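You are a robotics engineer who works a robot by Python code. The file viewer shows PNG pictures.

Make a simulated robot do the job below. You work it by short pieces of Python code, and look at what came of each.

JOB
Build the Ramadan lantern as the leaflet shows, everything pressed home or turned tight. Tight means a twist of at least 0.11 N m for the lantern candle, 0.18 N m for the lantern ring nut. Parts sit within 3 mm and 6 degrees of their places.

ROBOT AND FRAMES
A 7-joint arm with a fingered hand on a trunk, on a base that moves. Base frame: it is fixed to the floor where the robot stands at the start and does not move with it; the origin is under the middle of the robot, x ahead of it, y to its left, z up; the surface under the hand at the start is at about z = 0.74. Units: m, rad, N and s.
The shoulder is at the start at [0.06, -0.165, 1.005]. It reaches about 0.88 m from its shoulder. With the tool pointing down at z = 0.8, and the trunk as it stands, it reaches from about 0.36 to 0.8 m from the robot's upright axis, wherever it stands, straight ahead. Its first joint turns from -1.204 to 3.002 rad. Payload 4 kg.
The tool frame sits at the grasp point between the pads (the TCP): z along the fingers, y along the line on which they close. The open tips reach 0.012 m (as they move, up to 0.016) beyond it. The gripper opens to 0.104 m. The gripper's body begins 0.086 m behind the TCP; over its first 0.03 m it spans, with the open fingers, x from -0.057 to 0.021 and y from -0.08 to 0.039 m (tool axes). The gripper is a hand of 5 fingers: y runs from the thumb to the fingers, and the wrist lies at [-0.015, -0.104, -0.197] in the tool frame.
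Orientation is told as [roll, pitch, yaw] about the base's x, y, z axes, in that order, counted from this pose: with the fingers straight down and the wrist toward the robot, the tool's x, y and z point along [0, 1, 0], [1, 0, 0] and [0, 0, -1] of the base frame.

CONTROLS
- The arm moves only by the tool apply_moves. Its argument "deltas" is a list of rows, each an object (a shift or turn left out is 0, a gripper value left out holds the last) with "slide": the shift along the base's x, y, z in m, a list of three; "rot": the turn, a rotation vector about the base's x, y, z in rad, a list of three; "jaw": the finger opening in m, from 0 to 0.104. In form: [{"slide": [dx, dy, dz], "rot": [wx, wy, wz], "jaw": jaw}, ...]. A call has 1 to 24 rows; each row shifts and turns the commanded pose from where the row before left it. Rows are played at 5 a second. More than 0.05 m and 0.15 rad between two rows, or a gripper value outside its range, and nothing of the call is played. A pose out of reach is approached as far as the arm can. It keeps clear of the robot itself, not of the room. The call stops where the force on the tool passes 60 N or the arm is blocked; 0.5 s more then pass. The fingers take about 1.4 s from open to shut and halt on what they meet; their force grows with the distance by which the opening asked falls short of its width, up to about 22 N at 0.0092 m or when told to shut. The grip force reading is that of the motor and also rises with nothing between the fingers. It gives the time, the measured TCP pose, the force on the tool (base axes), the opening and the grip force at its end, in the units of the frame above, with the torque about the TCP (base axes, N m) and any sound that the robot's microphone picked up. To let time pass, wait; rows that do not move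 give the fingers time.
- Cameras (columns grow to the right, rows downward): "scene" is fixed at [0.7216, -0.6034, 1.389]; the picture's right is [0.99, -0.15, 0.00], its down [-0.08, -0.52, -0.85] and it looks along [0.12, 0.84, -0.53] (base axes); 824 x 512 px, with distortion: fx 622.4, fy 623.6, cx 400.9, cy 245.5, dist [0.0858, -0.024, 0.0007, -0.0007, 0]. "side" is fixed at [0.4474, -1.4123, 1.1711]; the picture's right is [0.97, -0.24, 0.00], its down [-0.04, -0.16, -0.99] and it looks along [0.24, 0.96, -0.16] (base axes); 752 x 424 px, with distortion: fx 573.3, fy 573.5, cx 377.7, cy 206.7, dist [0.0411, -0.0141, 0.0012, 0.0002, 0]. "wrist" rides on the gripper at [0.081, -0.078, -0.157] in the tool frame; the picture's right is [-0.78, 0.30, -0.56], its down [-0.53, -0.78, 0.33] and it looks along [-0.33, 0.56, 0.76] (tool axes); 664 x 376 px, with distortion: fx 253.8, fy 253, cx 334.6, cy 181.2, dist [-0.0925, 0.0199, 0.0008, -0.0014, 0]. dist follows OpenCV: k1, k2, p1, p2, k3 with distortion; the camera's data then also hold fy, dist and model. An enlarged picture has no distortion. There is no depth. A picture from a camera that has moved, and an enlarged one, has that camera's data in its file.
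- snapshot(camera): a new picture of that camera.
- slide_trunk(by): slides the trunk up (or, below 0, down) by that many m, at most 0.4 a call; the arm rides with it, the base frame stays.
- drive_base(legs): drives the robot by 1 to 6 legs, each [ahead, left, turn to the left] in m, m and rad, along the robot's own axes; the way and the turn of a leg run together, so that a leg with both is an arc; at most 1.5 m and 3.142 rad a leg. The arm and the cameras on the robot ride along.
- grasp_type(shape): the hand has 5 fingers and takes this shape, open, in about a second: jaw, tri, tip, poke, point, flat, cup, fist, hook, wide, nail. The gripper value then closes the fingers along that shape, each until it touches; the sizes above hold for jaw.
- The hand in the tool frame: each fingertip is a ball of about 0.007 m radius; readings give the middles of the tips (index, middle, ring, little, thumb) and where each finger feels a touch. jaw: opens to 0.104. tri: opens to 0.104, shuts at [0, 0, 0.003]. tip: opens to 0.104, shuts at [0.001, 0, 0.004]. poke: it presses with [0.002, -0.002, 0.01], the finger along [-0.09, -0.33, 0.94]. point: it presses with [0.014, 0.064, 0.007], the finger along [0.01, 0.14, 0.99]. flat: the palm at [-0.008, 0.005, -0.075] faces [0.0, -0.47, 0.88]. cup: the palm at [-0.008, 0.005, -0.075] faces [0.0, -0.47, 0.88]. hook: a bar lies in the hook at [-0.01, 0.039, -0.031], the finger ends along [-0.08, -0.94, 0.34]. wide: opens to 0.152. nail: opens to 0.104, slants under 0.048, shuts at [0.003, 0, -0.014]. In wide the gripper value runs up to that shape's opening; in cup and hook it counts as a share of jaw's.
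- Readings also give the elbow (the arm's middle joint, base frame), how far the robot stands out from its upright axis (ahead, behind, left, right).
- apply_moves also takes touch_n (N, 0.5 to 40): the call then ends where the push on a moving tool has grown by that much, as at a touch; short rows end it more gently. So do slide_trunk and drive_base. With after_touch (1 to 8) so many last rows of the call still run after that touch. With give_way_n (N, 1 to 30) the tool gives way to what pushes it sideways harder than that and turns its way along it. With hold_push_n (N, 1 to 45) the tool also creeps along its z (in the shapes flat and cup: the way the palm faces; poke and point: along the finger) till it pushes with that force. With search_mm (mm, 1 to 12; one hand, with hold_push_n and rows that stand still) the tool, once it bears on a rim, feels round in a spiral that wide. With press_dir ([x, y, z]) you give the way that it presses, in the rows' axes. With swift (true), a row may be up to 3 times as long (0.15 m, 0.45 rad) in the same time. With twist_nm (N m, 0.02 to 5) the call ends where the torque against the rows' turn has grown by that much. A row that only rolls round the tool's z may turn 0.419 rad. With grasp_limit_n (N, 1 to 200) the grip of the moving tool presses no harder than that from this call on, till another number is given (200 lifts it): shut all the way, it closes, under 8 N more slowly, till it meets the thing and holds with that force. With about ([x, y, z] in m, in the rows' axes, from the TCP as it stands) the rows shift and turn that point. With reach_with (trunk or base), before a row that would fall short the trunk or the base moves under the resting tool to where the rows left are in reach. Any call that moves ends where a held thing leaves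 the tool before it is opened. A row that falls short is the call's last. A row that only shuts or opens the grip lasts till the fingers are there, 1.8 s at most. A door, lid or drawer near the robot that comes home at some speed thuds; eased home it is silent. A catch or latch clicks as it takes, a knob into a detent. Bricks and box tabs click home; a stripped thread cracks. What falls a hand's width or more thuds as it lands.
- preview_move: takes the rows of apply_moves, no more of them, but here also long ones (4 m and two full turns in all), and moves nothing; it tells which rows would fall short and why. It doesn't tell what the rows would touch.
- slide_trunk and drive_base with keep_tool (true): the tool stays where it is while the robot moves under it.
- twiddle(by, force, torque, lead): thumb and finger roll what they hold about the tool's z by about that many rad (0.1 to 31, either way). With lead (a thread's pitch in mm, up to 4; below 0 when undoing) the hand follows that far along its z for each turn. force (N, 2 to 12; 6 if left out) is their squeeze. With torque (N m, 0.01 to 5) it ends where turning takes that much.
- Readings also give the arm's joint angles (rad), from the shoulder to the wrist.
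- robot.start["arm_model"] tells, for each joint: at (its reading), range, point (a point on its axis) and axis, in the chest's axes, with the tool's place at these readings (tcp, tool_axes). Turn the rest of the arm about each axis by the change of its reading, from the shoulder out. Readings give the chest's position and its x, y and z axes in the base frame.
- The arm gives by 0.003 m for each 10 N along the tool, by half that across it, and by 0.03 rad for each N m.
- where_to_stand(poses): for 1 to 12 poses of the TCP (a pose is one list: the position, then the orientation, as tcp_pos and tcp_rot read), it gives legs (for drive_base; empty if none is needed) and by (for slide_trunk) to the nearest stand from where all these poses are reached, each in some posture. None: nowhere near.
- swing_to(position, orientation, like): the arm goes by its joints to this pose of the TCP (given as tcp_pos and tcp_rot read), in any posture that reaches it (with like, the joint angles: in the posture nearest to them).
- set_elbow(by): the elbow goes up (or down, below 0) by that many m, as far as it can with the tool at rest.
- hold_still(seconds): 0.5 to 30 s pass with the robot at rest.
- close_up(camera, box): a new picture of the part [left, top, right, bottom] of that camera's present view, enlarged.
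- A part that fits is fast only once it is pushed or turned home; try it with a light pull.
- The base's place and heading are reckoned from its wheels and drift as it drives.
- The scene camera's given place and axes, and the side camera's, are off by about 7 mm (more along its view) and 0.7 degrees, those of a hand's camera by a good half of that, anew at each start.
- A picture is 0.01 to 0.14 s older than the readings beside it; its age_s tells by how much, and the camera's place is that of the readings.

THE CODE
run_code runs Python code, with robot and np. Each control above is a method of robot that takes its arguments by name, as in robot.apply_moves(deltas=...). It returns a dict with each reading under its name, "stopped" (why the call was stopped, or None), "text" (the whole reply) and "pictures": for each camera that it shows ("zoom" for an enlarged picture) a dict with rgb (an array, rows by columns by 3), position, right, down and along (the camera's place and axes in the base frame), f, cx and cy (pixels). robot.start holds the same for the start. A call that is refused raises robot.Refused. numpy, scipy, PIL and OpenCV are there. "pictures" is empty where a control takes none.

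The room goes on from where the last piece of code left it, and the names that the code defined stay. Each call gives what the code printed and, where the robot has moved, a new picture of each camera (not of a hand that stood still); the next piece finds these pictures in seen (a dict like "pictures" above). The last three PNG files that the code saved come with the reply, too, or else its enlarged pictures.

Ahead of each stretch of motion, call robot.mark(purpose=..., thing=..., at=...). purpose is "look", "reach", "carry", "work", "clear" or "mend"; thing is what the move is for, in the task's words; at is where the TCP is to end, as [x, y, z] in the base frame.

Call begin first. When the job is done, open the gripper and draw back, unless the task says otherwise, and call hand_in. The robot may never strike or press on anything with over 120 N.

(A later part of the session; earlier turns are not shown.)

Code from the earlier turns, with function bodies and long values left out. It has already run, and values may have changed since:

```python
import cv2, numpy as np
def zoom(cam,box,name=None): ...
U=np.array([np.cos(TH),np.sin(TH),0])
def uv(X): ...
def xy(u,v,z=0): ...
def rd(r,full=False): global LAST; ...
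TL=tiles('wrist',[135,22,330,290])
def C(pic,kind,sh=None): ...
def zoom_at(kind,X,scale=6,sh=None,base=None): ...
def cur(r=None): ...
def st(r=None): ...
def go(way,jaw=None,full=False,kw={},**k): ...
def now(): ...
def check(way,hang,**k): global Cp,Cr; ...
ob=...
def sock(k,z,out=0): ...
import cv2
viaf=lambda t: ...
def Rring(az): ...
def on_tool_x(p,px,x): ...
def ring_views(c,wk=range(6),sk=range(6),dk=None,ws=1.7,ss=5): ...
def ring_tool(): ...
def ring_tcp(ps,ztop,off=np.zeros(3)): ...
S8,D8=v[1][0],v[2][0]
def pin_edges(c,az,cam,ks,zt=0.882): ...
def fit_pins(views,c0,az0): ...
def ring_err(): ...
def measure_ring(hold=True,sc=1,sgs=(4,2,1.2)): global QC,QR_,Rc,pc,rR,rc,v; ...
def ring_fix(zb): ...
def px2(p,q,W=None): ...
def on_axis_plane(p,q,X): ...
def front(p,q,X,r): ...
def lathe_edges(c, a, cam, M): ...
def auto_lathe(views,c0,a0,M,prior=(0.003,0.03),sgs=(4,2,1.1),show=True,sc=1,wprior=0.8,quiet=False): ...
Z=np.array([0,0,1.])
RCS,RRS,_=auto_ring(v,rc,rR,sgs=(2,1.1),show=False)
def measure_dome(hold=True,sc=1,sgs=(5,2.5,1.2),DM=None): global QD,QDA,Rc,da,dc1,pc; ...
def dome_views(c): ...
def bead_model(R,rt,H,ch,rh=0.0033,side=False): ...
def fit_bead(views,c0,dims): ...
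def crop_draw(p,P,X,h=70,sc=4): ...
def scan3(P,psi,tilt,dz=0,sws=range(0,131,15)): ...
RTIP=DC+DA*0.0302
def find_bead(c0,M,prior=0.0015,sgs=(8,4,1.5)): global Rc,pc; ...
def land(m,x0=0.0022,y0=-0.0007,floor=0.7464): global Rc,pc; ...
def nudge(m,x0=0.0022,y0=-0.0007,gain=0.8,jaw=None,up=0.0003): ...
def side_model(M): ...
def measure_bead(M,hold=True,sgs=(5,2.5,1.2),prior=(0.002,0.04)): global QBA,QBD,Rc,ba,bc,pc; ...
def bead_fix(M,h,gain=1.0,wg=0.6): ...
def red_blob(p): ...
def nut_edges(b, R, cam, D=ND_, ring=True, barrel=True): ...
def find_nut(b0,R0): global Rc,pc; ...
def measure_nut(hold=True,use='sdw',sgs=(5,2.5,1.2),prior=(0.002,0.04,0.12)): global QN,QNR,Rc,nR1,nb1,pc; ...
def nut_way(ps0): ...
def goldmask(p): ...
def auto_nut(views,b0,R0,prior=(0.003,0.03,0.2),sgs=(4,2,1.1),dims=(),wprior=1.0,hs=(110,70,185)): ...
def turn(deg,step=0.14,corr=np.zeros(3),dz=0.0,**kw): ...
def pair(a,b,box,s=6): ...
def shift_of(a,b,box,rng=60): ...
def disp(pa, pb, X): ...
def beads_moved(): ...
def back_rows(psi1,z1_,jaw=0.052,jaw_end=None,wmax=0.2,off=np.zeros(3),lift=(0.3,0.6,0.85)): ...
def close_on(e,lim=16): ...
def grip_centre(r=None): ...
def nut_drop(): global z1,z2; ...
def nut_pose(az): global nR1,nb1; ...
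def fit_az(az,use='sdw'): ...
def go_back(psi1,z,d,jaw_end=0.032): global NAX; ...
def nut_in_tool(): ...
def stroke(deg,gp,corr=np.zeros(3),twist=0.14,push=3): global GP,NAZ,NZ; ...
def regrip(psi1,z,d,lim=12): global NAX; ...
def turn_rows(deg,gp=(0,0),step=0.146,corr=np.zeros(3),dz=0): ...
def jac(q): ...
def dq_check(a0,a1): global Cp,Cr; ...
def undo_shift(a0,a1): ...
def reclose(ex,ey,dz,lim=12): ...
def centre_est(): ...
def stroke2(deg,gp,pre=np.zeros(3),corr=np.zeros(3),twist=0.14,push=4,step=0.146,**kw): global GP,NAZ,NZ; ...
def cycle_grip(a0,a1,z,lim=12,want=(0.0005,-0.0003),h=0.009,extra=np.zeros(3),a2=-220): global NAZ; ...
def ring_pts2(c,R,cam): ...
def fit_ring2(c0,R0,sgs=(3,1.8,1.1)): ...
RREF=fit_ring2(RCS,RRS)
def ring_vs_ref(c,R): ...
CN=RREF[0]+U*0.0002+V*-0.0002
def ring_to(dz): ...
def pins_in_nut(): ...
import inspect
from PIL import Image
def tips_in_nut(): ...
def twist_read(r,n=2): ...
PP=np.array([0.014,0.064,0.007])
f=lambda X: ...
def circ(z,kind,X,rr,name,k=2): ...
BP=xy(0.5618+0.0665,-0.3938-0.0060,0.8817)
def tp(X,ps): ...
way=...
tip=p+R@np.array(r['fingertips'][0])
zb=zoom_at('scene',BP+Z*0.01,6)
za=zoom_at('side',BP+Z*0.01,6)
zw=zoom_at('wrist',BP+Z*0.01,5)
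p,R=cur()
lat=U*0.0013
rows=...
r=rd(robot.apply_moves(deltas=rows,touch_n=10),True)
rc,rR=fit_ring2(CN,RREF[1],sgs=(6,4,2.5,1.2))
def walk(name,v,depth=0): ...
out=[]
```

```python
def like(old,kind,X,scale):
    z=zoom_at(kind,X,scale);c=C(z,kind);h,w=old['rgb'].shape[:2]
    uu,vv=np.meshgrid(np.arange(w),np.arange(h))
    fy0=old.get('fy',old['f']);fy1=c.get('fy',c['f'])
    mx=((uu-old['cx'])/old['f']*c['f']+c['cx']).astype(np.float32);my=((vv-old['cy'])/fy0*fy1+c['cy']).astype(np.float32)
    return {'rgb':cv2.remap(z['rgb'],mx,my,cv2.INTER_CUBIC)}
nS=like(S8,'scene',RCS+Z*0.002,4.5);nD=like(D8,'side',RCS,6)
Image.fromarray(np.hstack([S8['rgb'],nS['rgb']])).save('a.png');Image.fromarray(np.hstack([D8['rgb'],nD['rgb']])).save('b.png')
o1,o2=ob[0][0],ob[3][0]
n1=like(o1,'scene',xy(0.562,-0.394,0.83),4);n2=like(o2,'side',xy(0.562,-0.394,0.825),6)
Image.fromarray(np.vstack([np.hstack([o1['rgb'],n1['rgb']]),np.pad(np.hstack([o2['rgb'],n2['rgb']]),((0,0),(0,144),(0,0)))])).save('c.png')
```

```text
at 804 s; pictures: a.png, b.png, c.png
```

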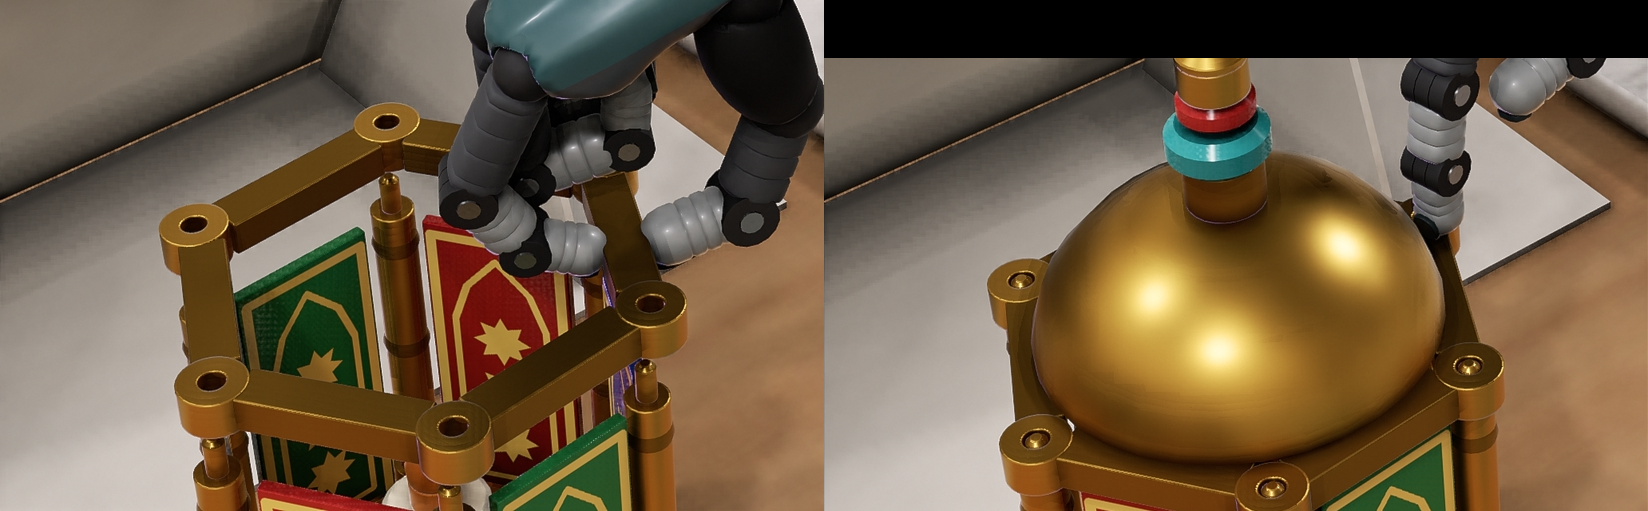

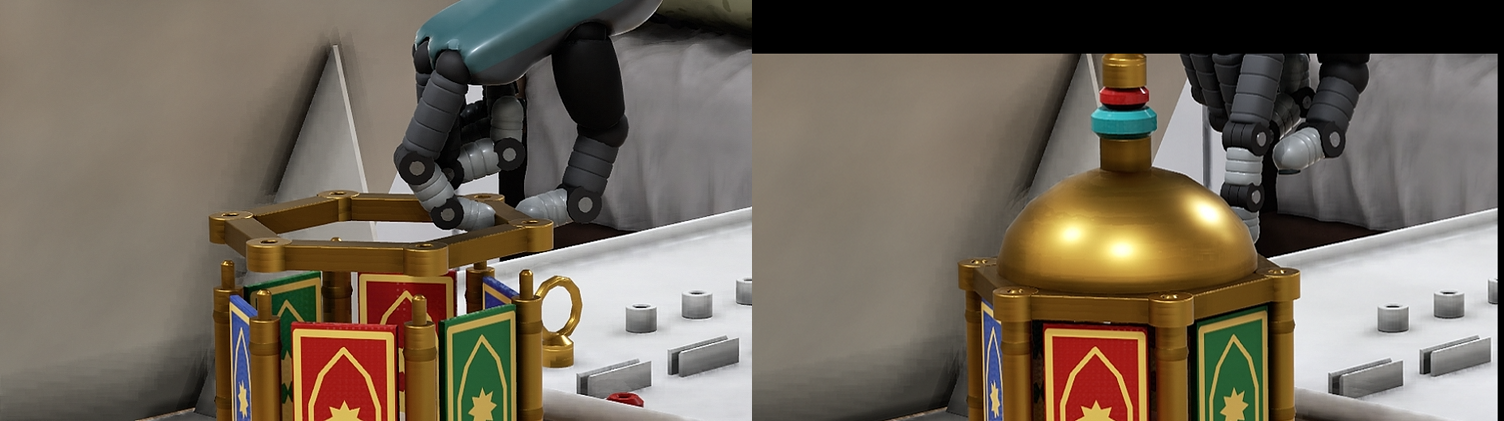

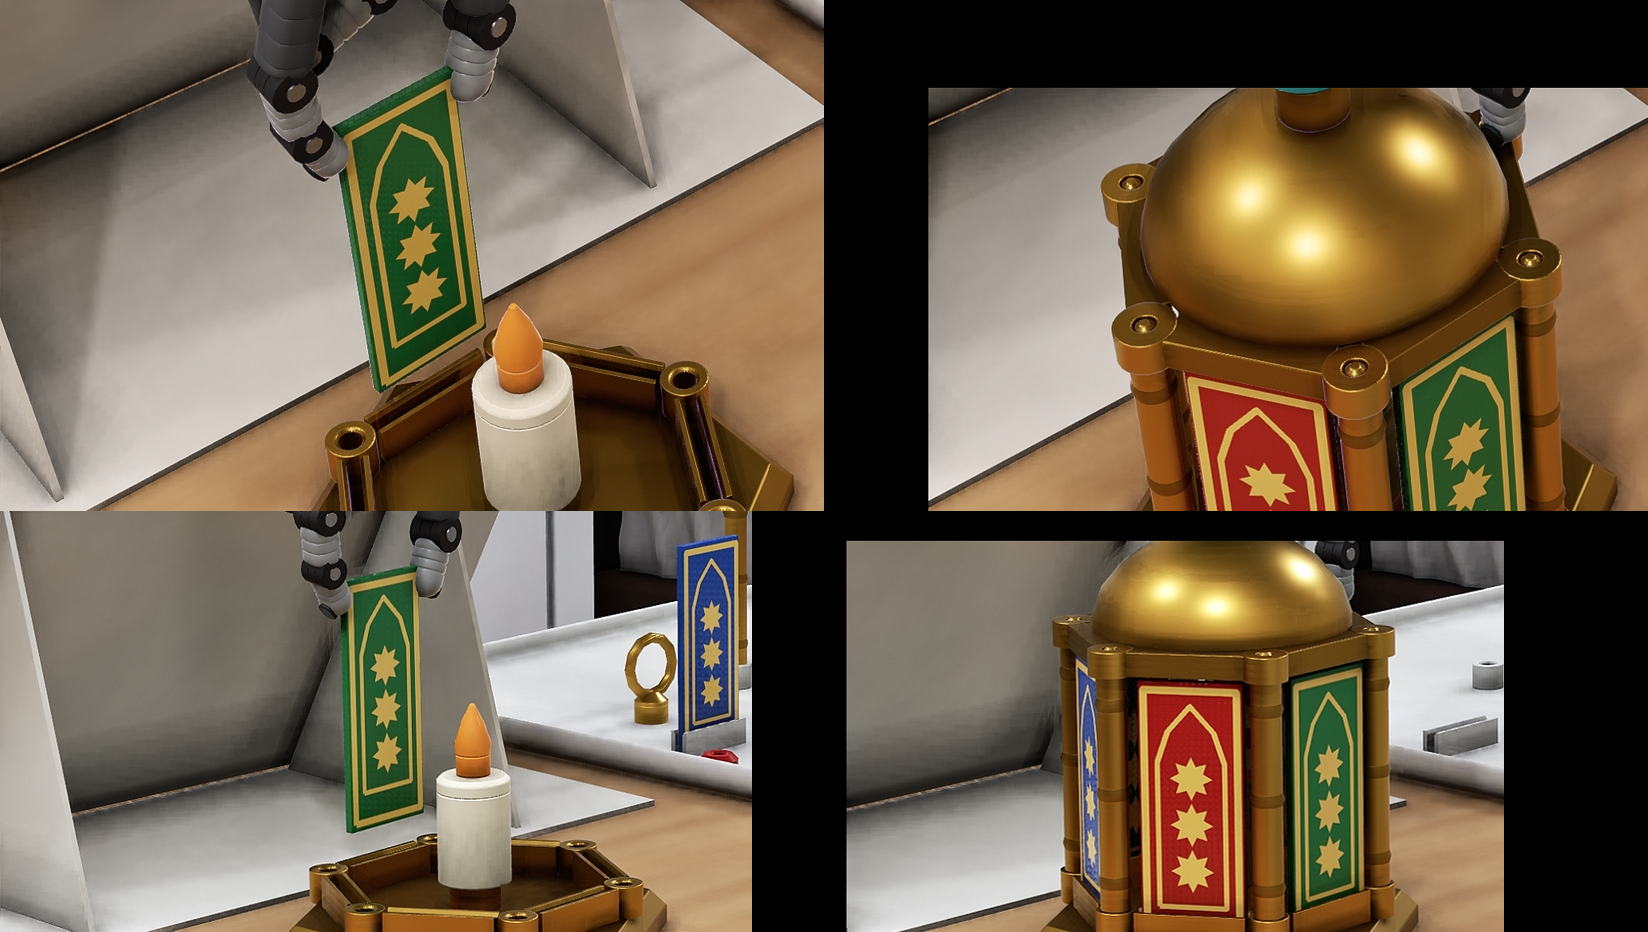

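```python
B={'post120':(213,305,228,385),'post180':(249,335,281,410),'post240':(406,338,438,412),'post300':(517,312,540,385),'red210':(296,332,392,412),'green270':(446,330,512,412),'blue150':(233,318,248,410),'tray':(575,340,740,400)}
for k,b in B.items():
    s,m=shift_of(D8,nD,b,6);print(k,(s*1.42/3399*1e3).round(2),round(m,3))
B={'post300':(634,425,672,500),'green270':(540,470,625,503),'leaflet':(20,130,160,200)}
for k,b in B.items():
    s,m=shift_of(S8,nS,b,6);print(k,(s*0.77/2805*1e3).round(2),round(m,3))
crop=lambda im:cv2.resize(im[270:421,200:560],None,fx=4,fy=4,interpolation=cv2.INTER_CUBIC)
Image.fromarray(np.vstack([crop(D8['rgb']),crop(nD['rgb'])])).save('a.png')
```

```text
post120 [-0.03 -0.08] 0.905
post180 [-0.04 -0.06] 0.979
post240 [-1.32  0.05] 0.837
post300 [ 0.04 -0.11] 0.992
red210 [-0.11 -0.14] 0.964
green270 [-0.11 -0.15] 0.972
blue150 [-0.04 -0.04] 0.938
tray [-0.17 -0.21] 0.914
post300 [-0.04  0.04] 0.991
green270 [-0.06  0.04] 0.969
leaflet [0.01 0.01] 0.981
at 804 s; pictures: a.png
```

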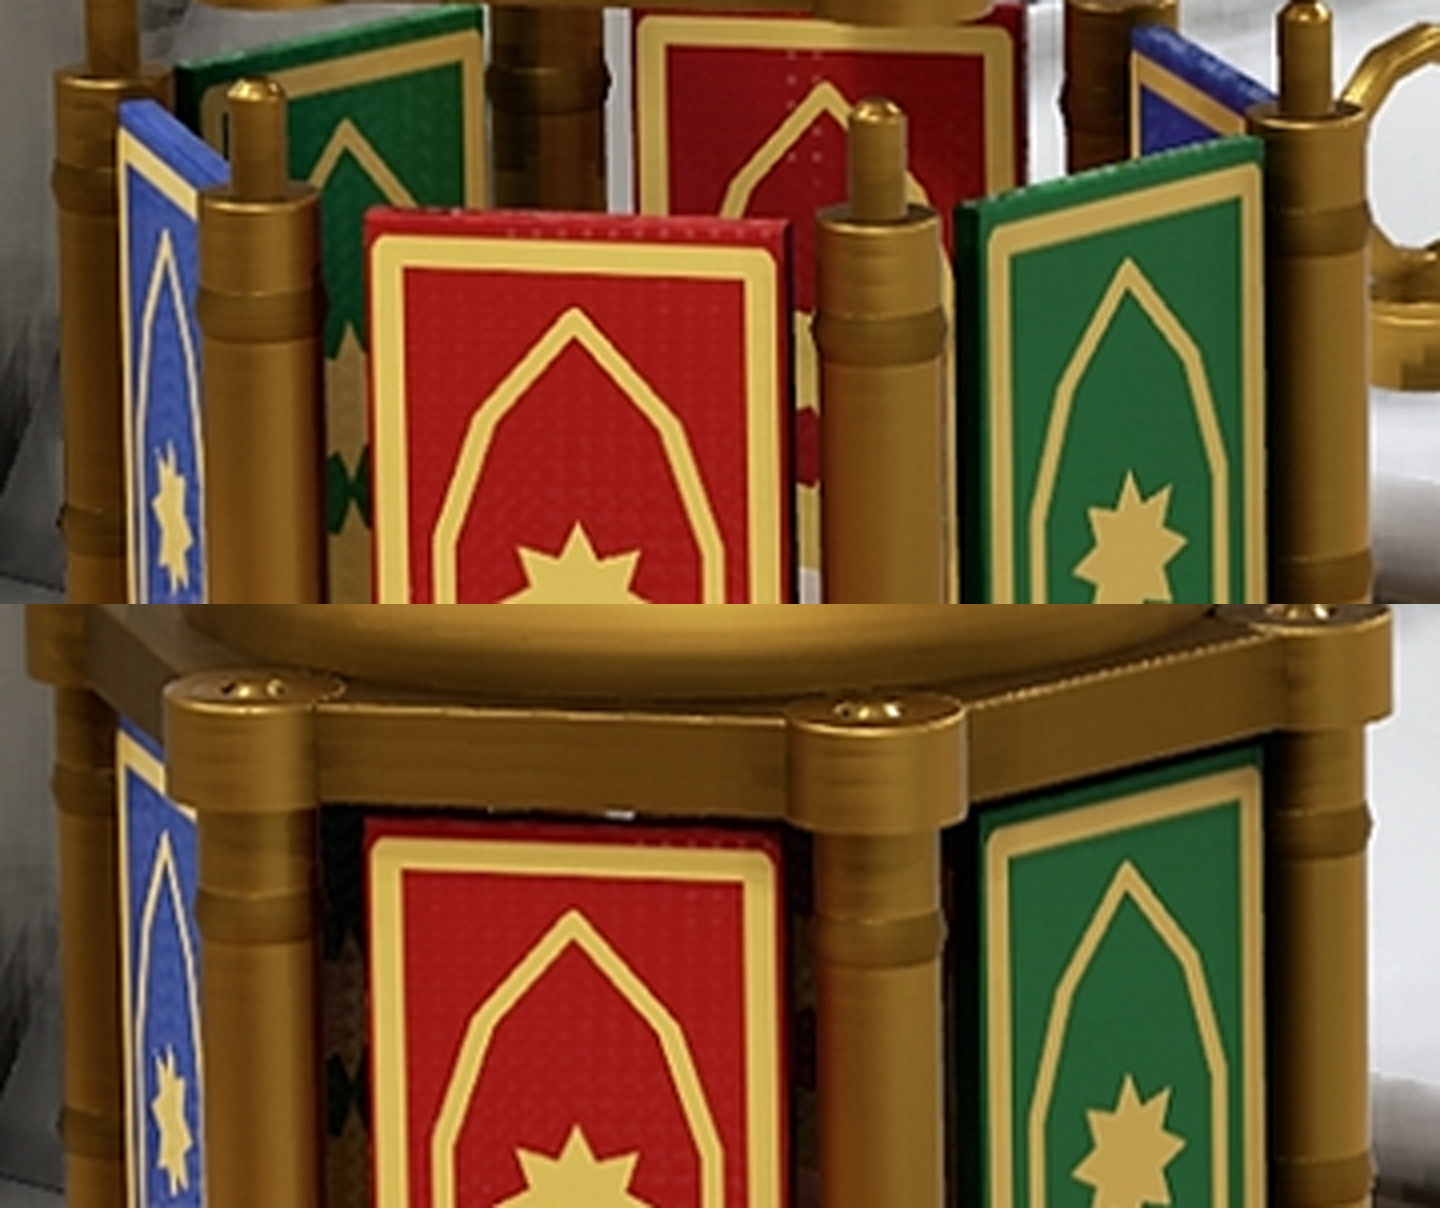

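```python
p,R=cur()
way=[(p+Z*0.015+U*0.002,-179.7),(p+Z*0.06+U*0.025,-178),(xy(0.765,-0.395,1.03),-172)]
cl,Q=check(way,0,vmax=0.03)
assert cl>0.05
robot.mark(purpose='clear',thing='lantern top ring',at=way[-1][0].tolist())
r=go(way,vmax=0.03);print([l for l in r['text'].split('\n') if 'heard' in l])
r=rd(robot.grasp_type(shape='jaw'));print([l for l in r['text'].split('\n') if 'heard' in l])
z1=zoom_at('side',RTIP+Z*0.005,6);z2=zoom_at('scene',RTIP+Z*0.005,6);beads_moved()
rc,rR=fit_ring2(CN,RREF[1],sgs=(4,2.5,1.2));ring_vs_ref(rc,rR)
X=xy(0.562,-0.394,0.87)
up=lambda z,k=2:Image.fromarray(z['rgb']).resize((z['rgb'].shape[1]*k,z['rgb'].shape[0]*k),Image.LANCZOS)
up(zoom_at('scene',X,2.1)).save('a.png');up(zoom_at('side',X+Z*0.005,3.4)).save('b.png');up(zoom_at('wrist',X,2.0)).save('c.png')
```

```text
rows 7 min clear 0.079 at row 0 min margin 0.27 err 0.0000 max dq 0.07 end sw 86 [ 1.    1.44 -1.17  1.48  1.12 -1.73  2.27]
t 806.3 uvz [ 0.7651 -0.3928  1.0273] rpy [-0.013, 0.155, -2.409] F [-0.5, -0.5, -0.4] T [-0.02, 0.0, -0.03] gap 0.096 0.0 stop: None
   psi -172.2 sw 85 q [ 0.97   1.452 -1.138  1.497  1.145 -1.73   2.271] elbow [ 0.619  -0.1375  1.2973] chest z 1.3223 leaflet hand 0.152
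   miss mm [ 0.1  2.2 -2.7]
[]
t 807.2 uvz [ 0.7651 -0.3926  1.0268] rpy [-0.013, 0.155, -2.409] F [0.1, 0.8, 0.2] T [0.0, -0.02, -0.01] gap 0.0929 0.1 stop: None
[]
beads moved [-0.14 -0.06 -0.08] [ 0.01  0.   -0.   -0.  ] 0.95 0.93
ring [ 0.5618 -0.394   0.8818] az -120.07 lean [0.2  0.32] match [0.74, 0.71, 0.54] wrist off [ 0.3 -1.4 -0.7]
{0: [-0.1, -1.1, 0.1], 60: [0.5, -0.7, 0.3], 120: [0.5, -0.1, 0.4], 180: [-0.1, 0.2, 0.4], 240: [-0.7, -0.1, 0.2], 300: [-0.7, -0.7, 0.1]}
at 822 s; pictures: scene, wrist, side, a.png, b.png, c.png
```

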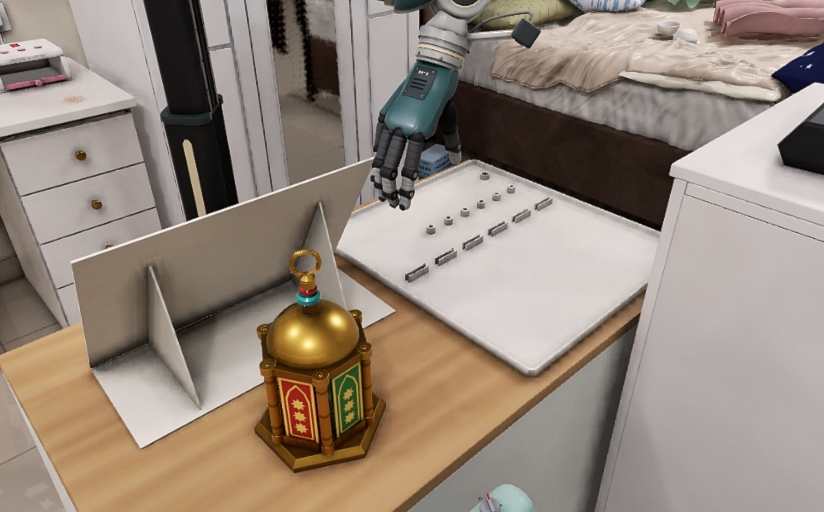

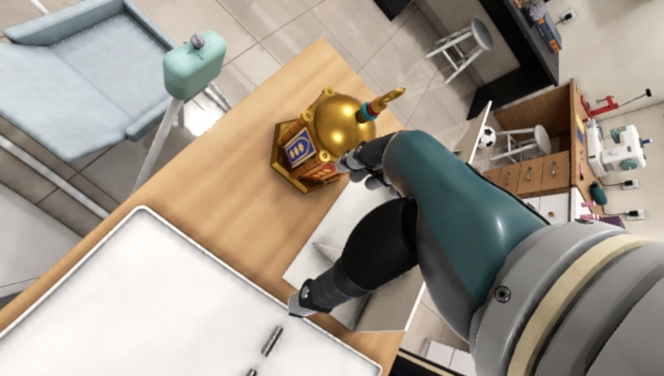

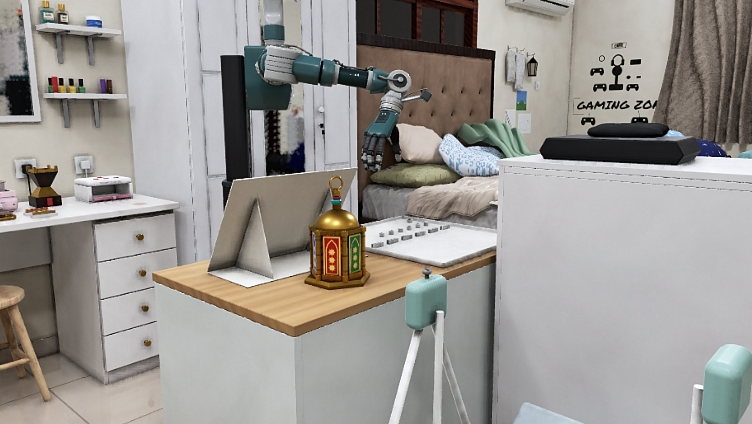

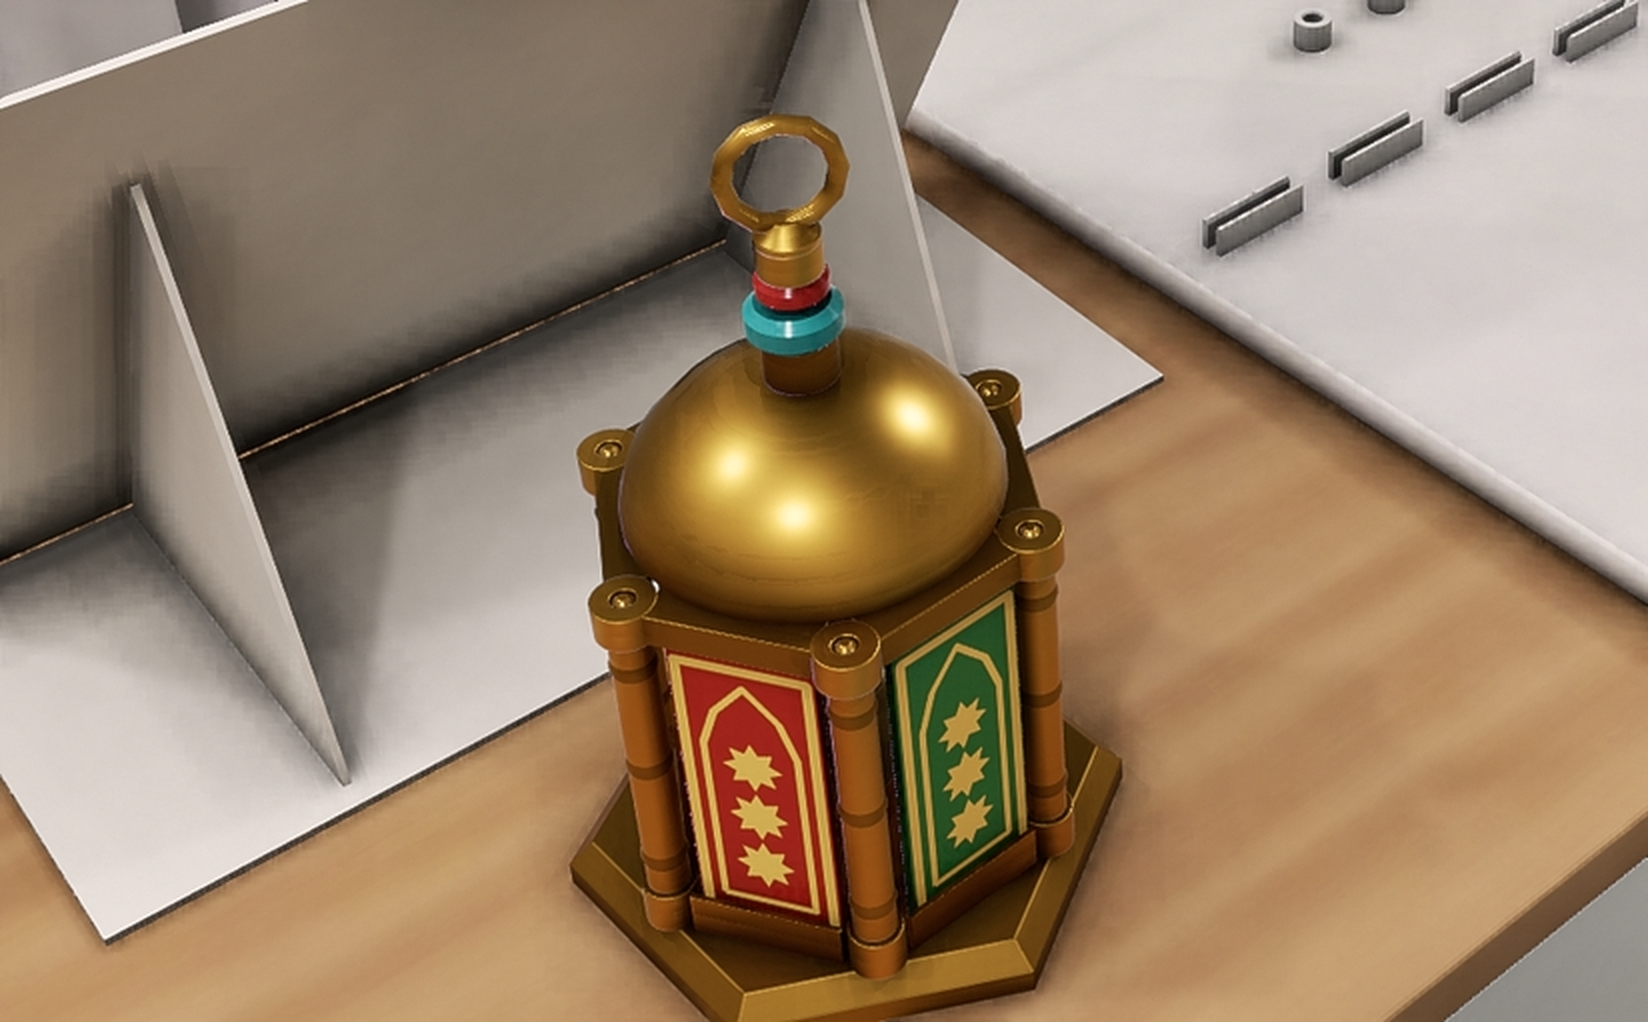

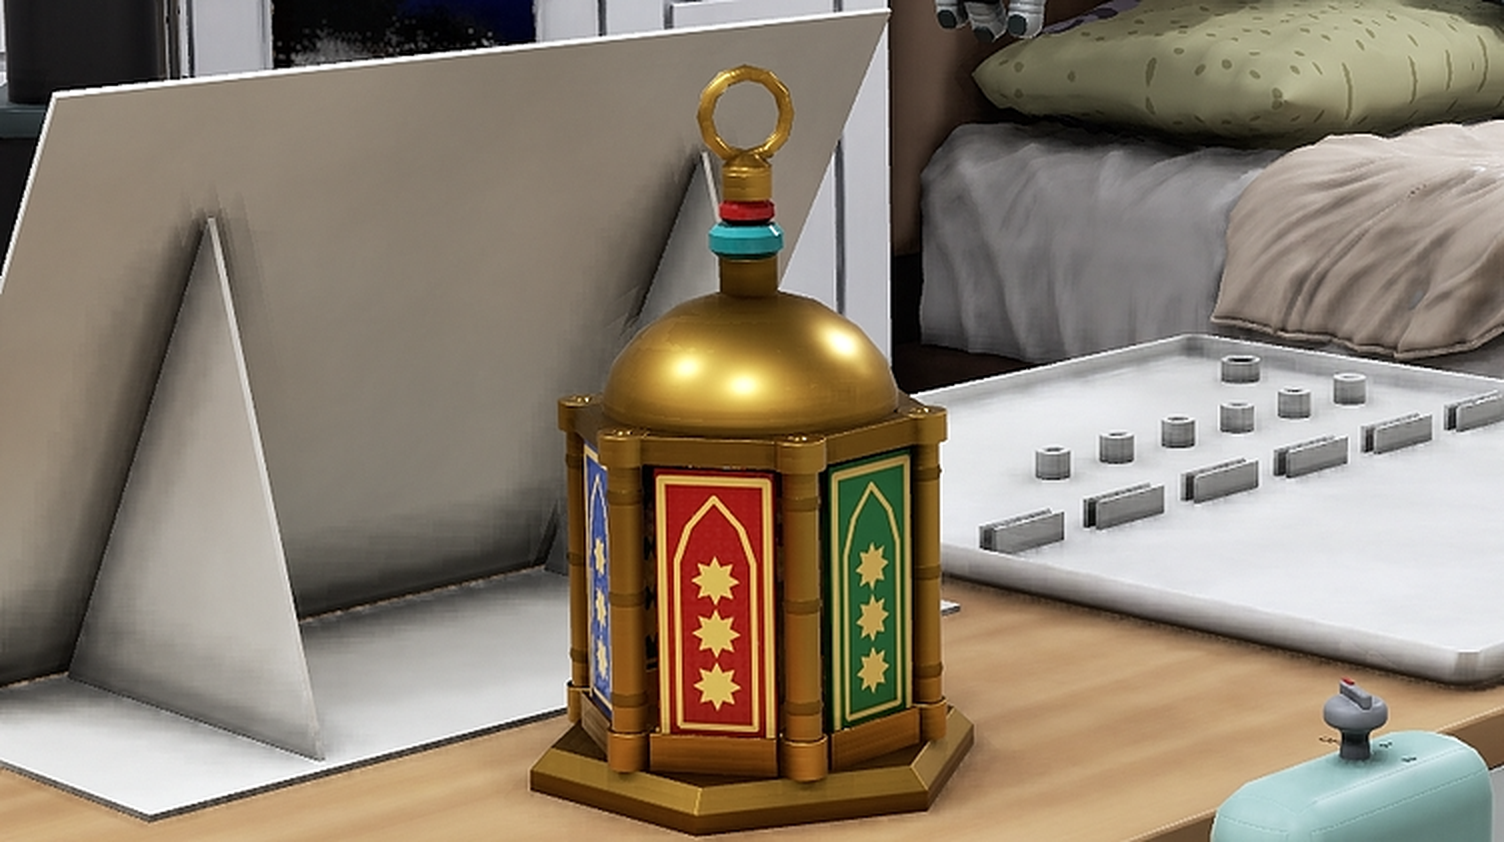

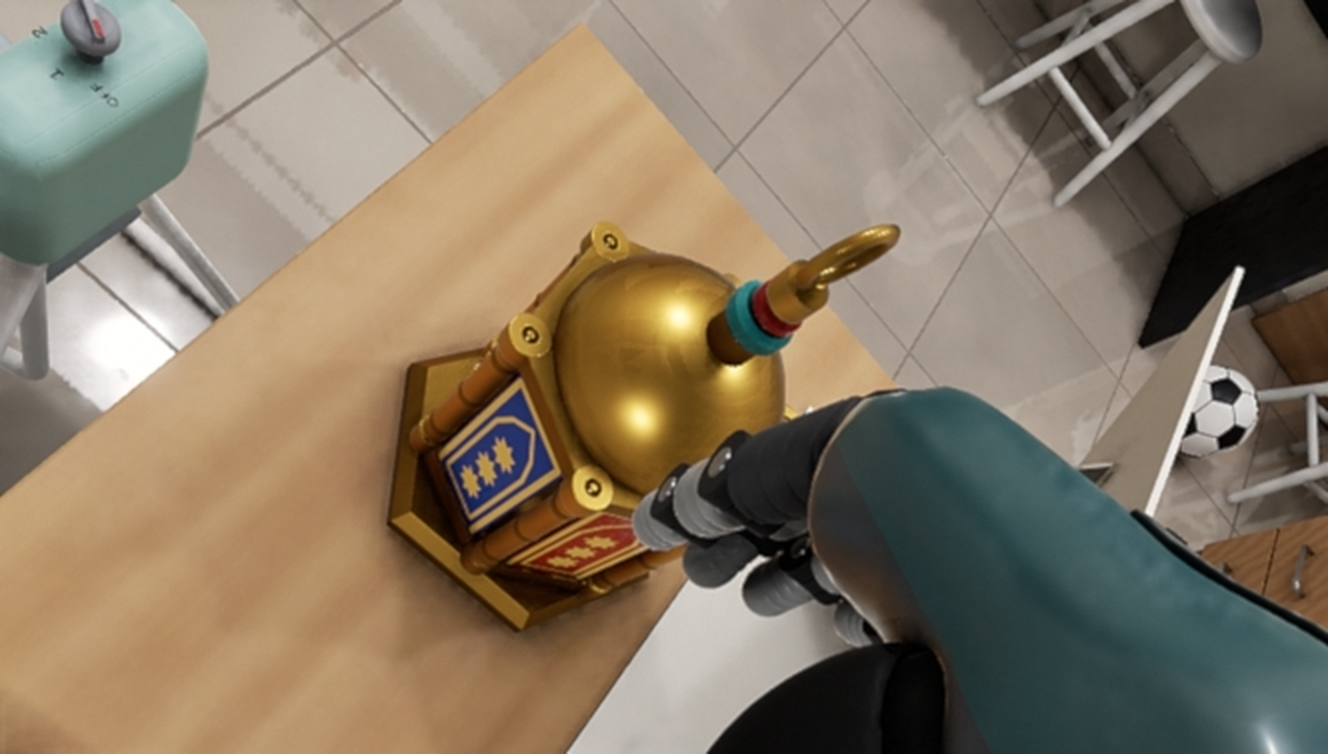

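```python
print(len(TL),[(round(t['cx']),round(t['cy'])) for t in TL])
# mosaic of the stored leaflet tiles
F=1200;Wd,Hd=1900,1900;mos=np.zeros((Hd,Wd,3),np.uint8)
uu,vv=np.meshgrid((np.arange(Wd)-Wd/2)/F,(np.arange(Hd)-Hd/2)/F)
t0=TL[0];A0=np.array([t0['right'],t0['down'],t0['along']])
for t in TL:
    A=np.array([t['right'],t['down'],t['along']]);D=np.stack([uu,vv,np.ones_like(uu)],-1)@A0@A.T
    mx=(D[...,0]/D[...,2]*t['f']+t['cx']).astype(np.float32);my=(D[...,1]/D[...,2]*t['f']+t['cy']).astype(np.float32)
    ok=(mx>1)&(mx<662)&(my>1)&(my<375);mos[ok]=cv2.remap(t['rgb'],mx,my,cv2.INTER_CUBIC)[ok]
ys,xs=np.nonzero(mos.sum(2));Image.fromarray(mos[ys.min():ys.max(),xs.min():xs.max()]).save('a.png')
```

```text
18 [(1117, 885), (1155, 637), (1162, 354), (1163, 61), (1157, -223), (1128, -483), (609, 915), (619, 649), (626, 360), (626, 56), (622, -238), (612, -509), (60, 912), (51, 648), (45, 359), (45, 56), (49, -237), (57, -506)]
at 822 s; pictures: a.png
```

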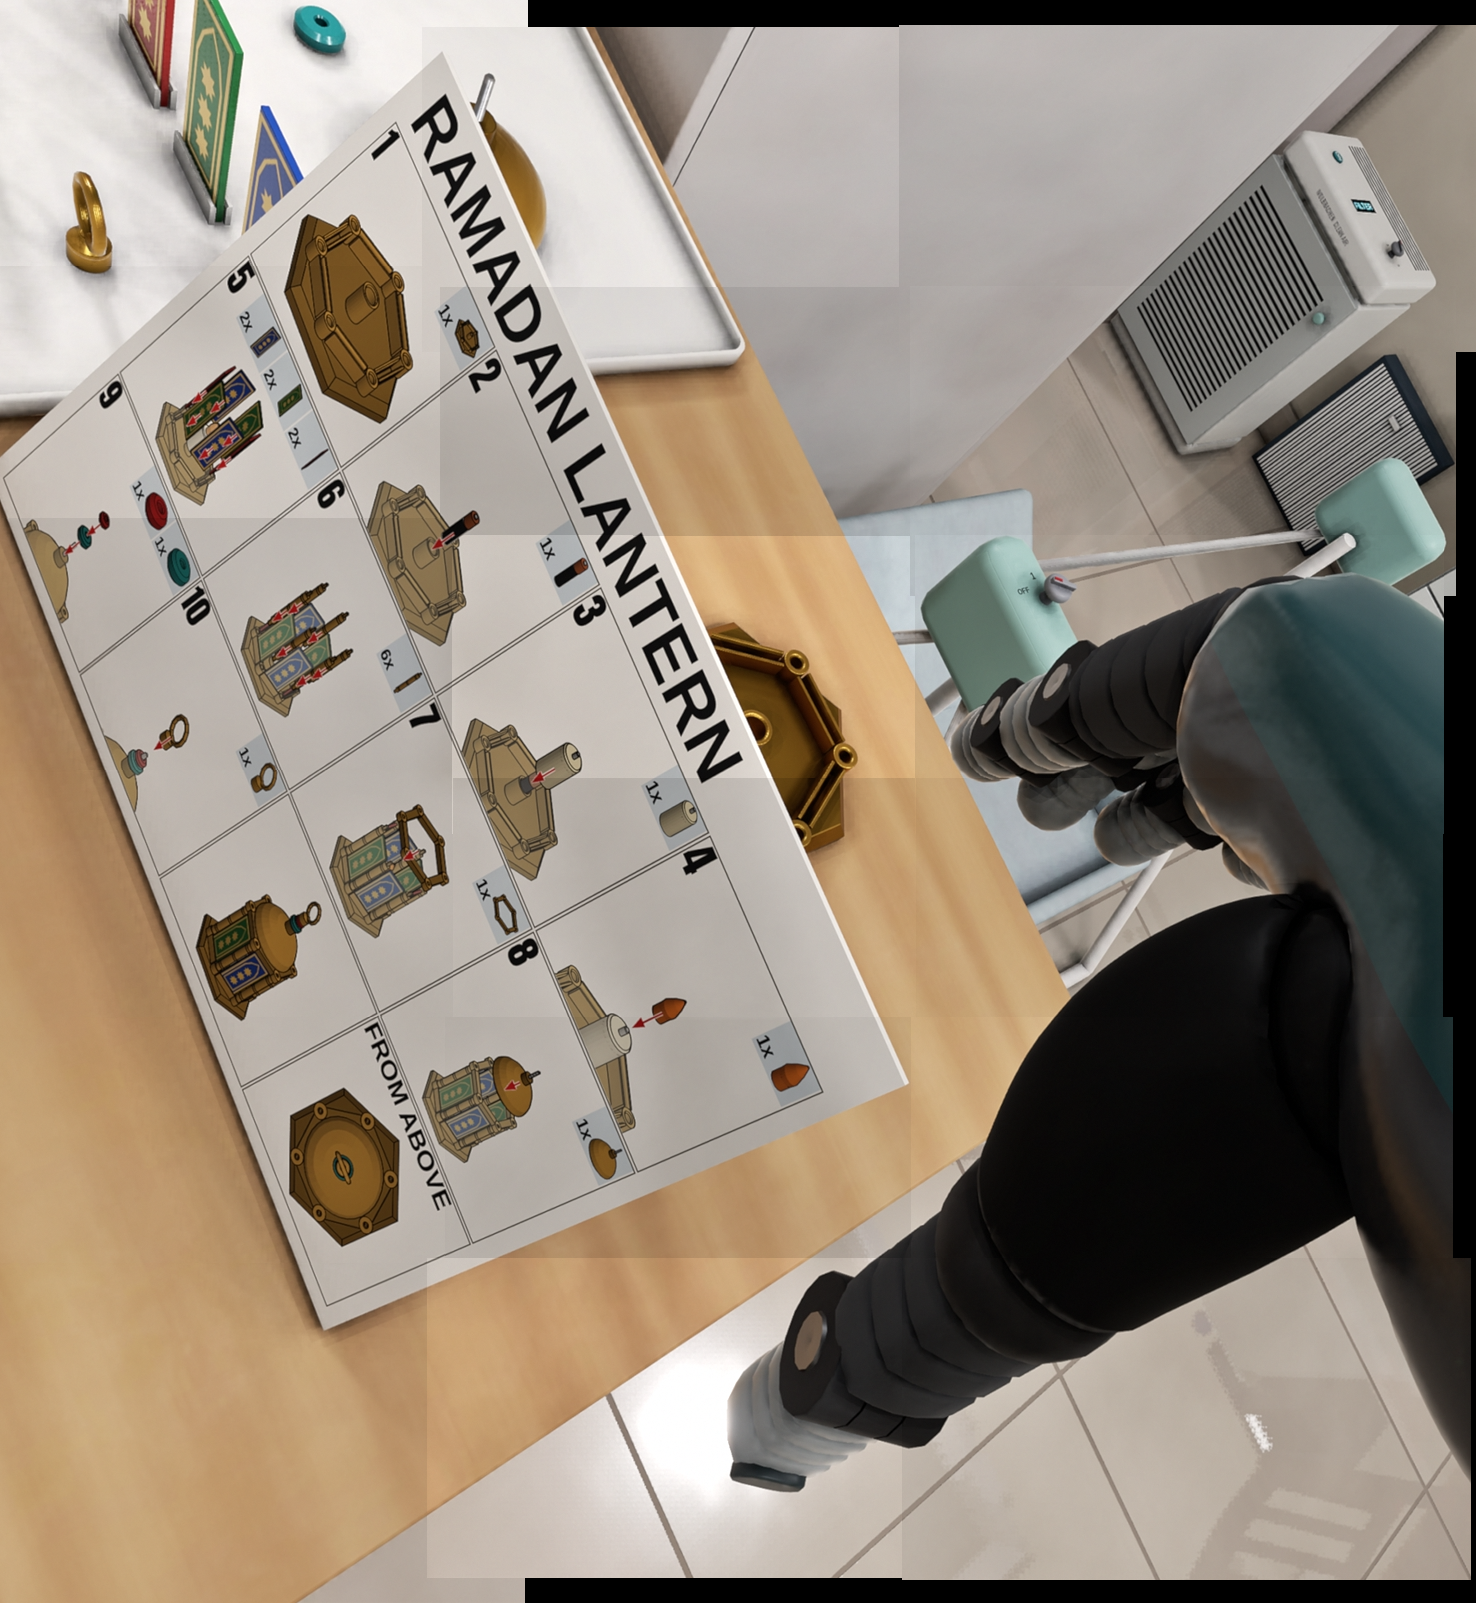

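Request:
hand_in()

```text
Handed in.
```

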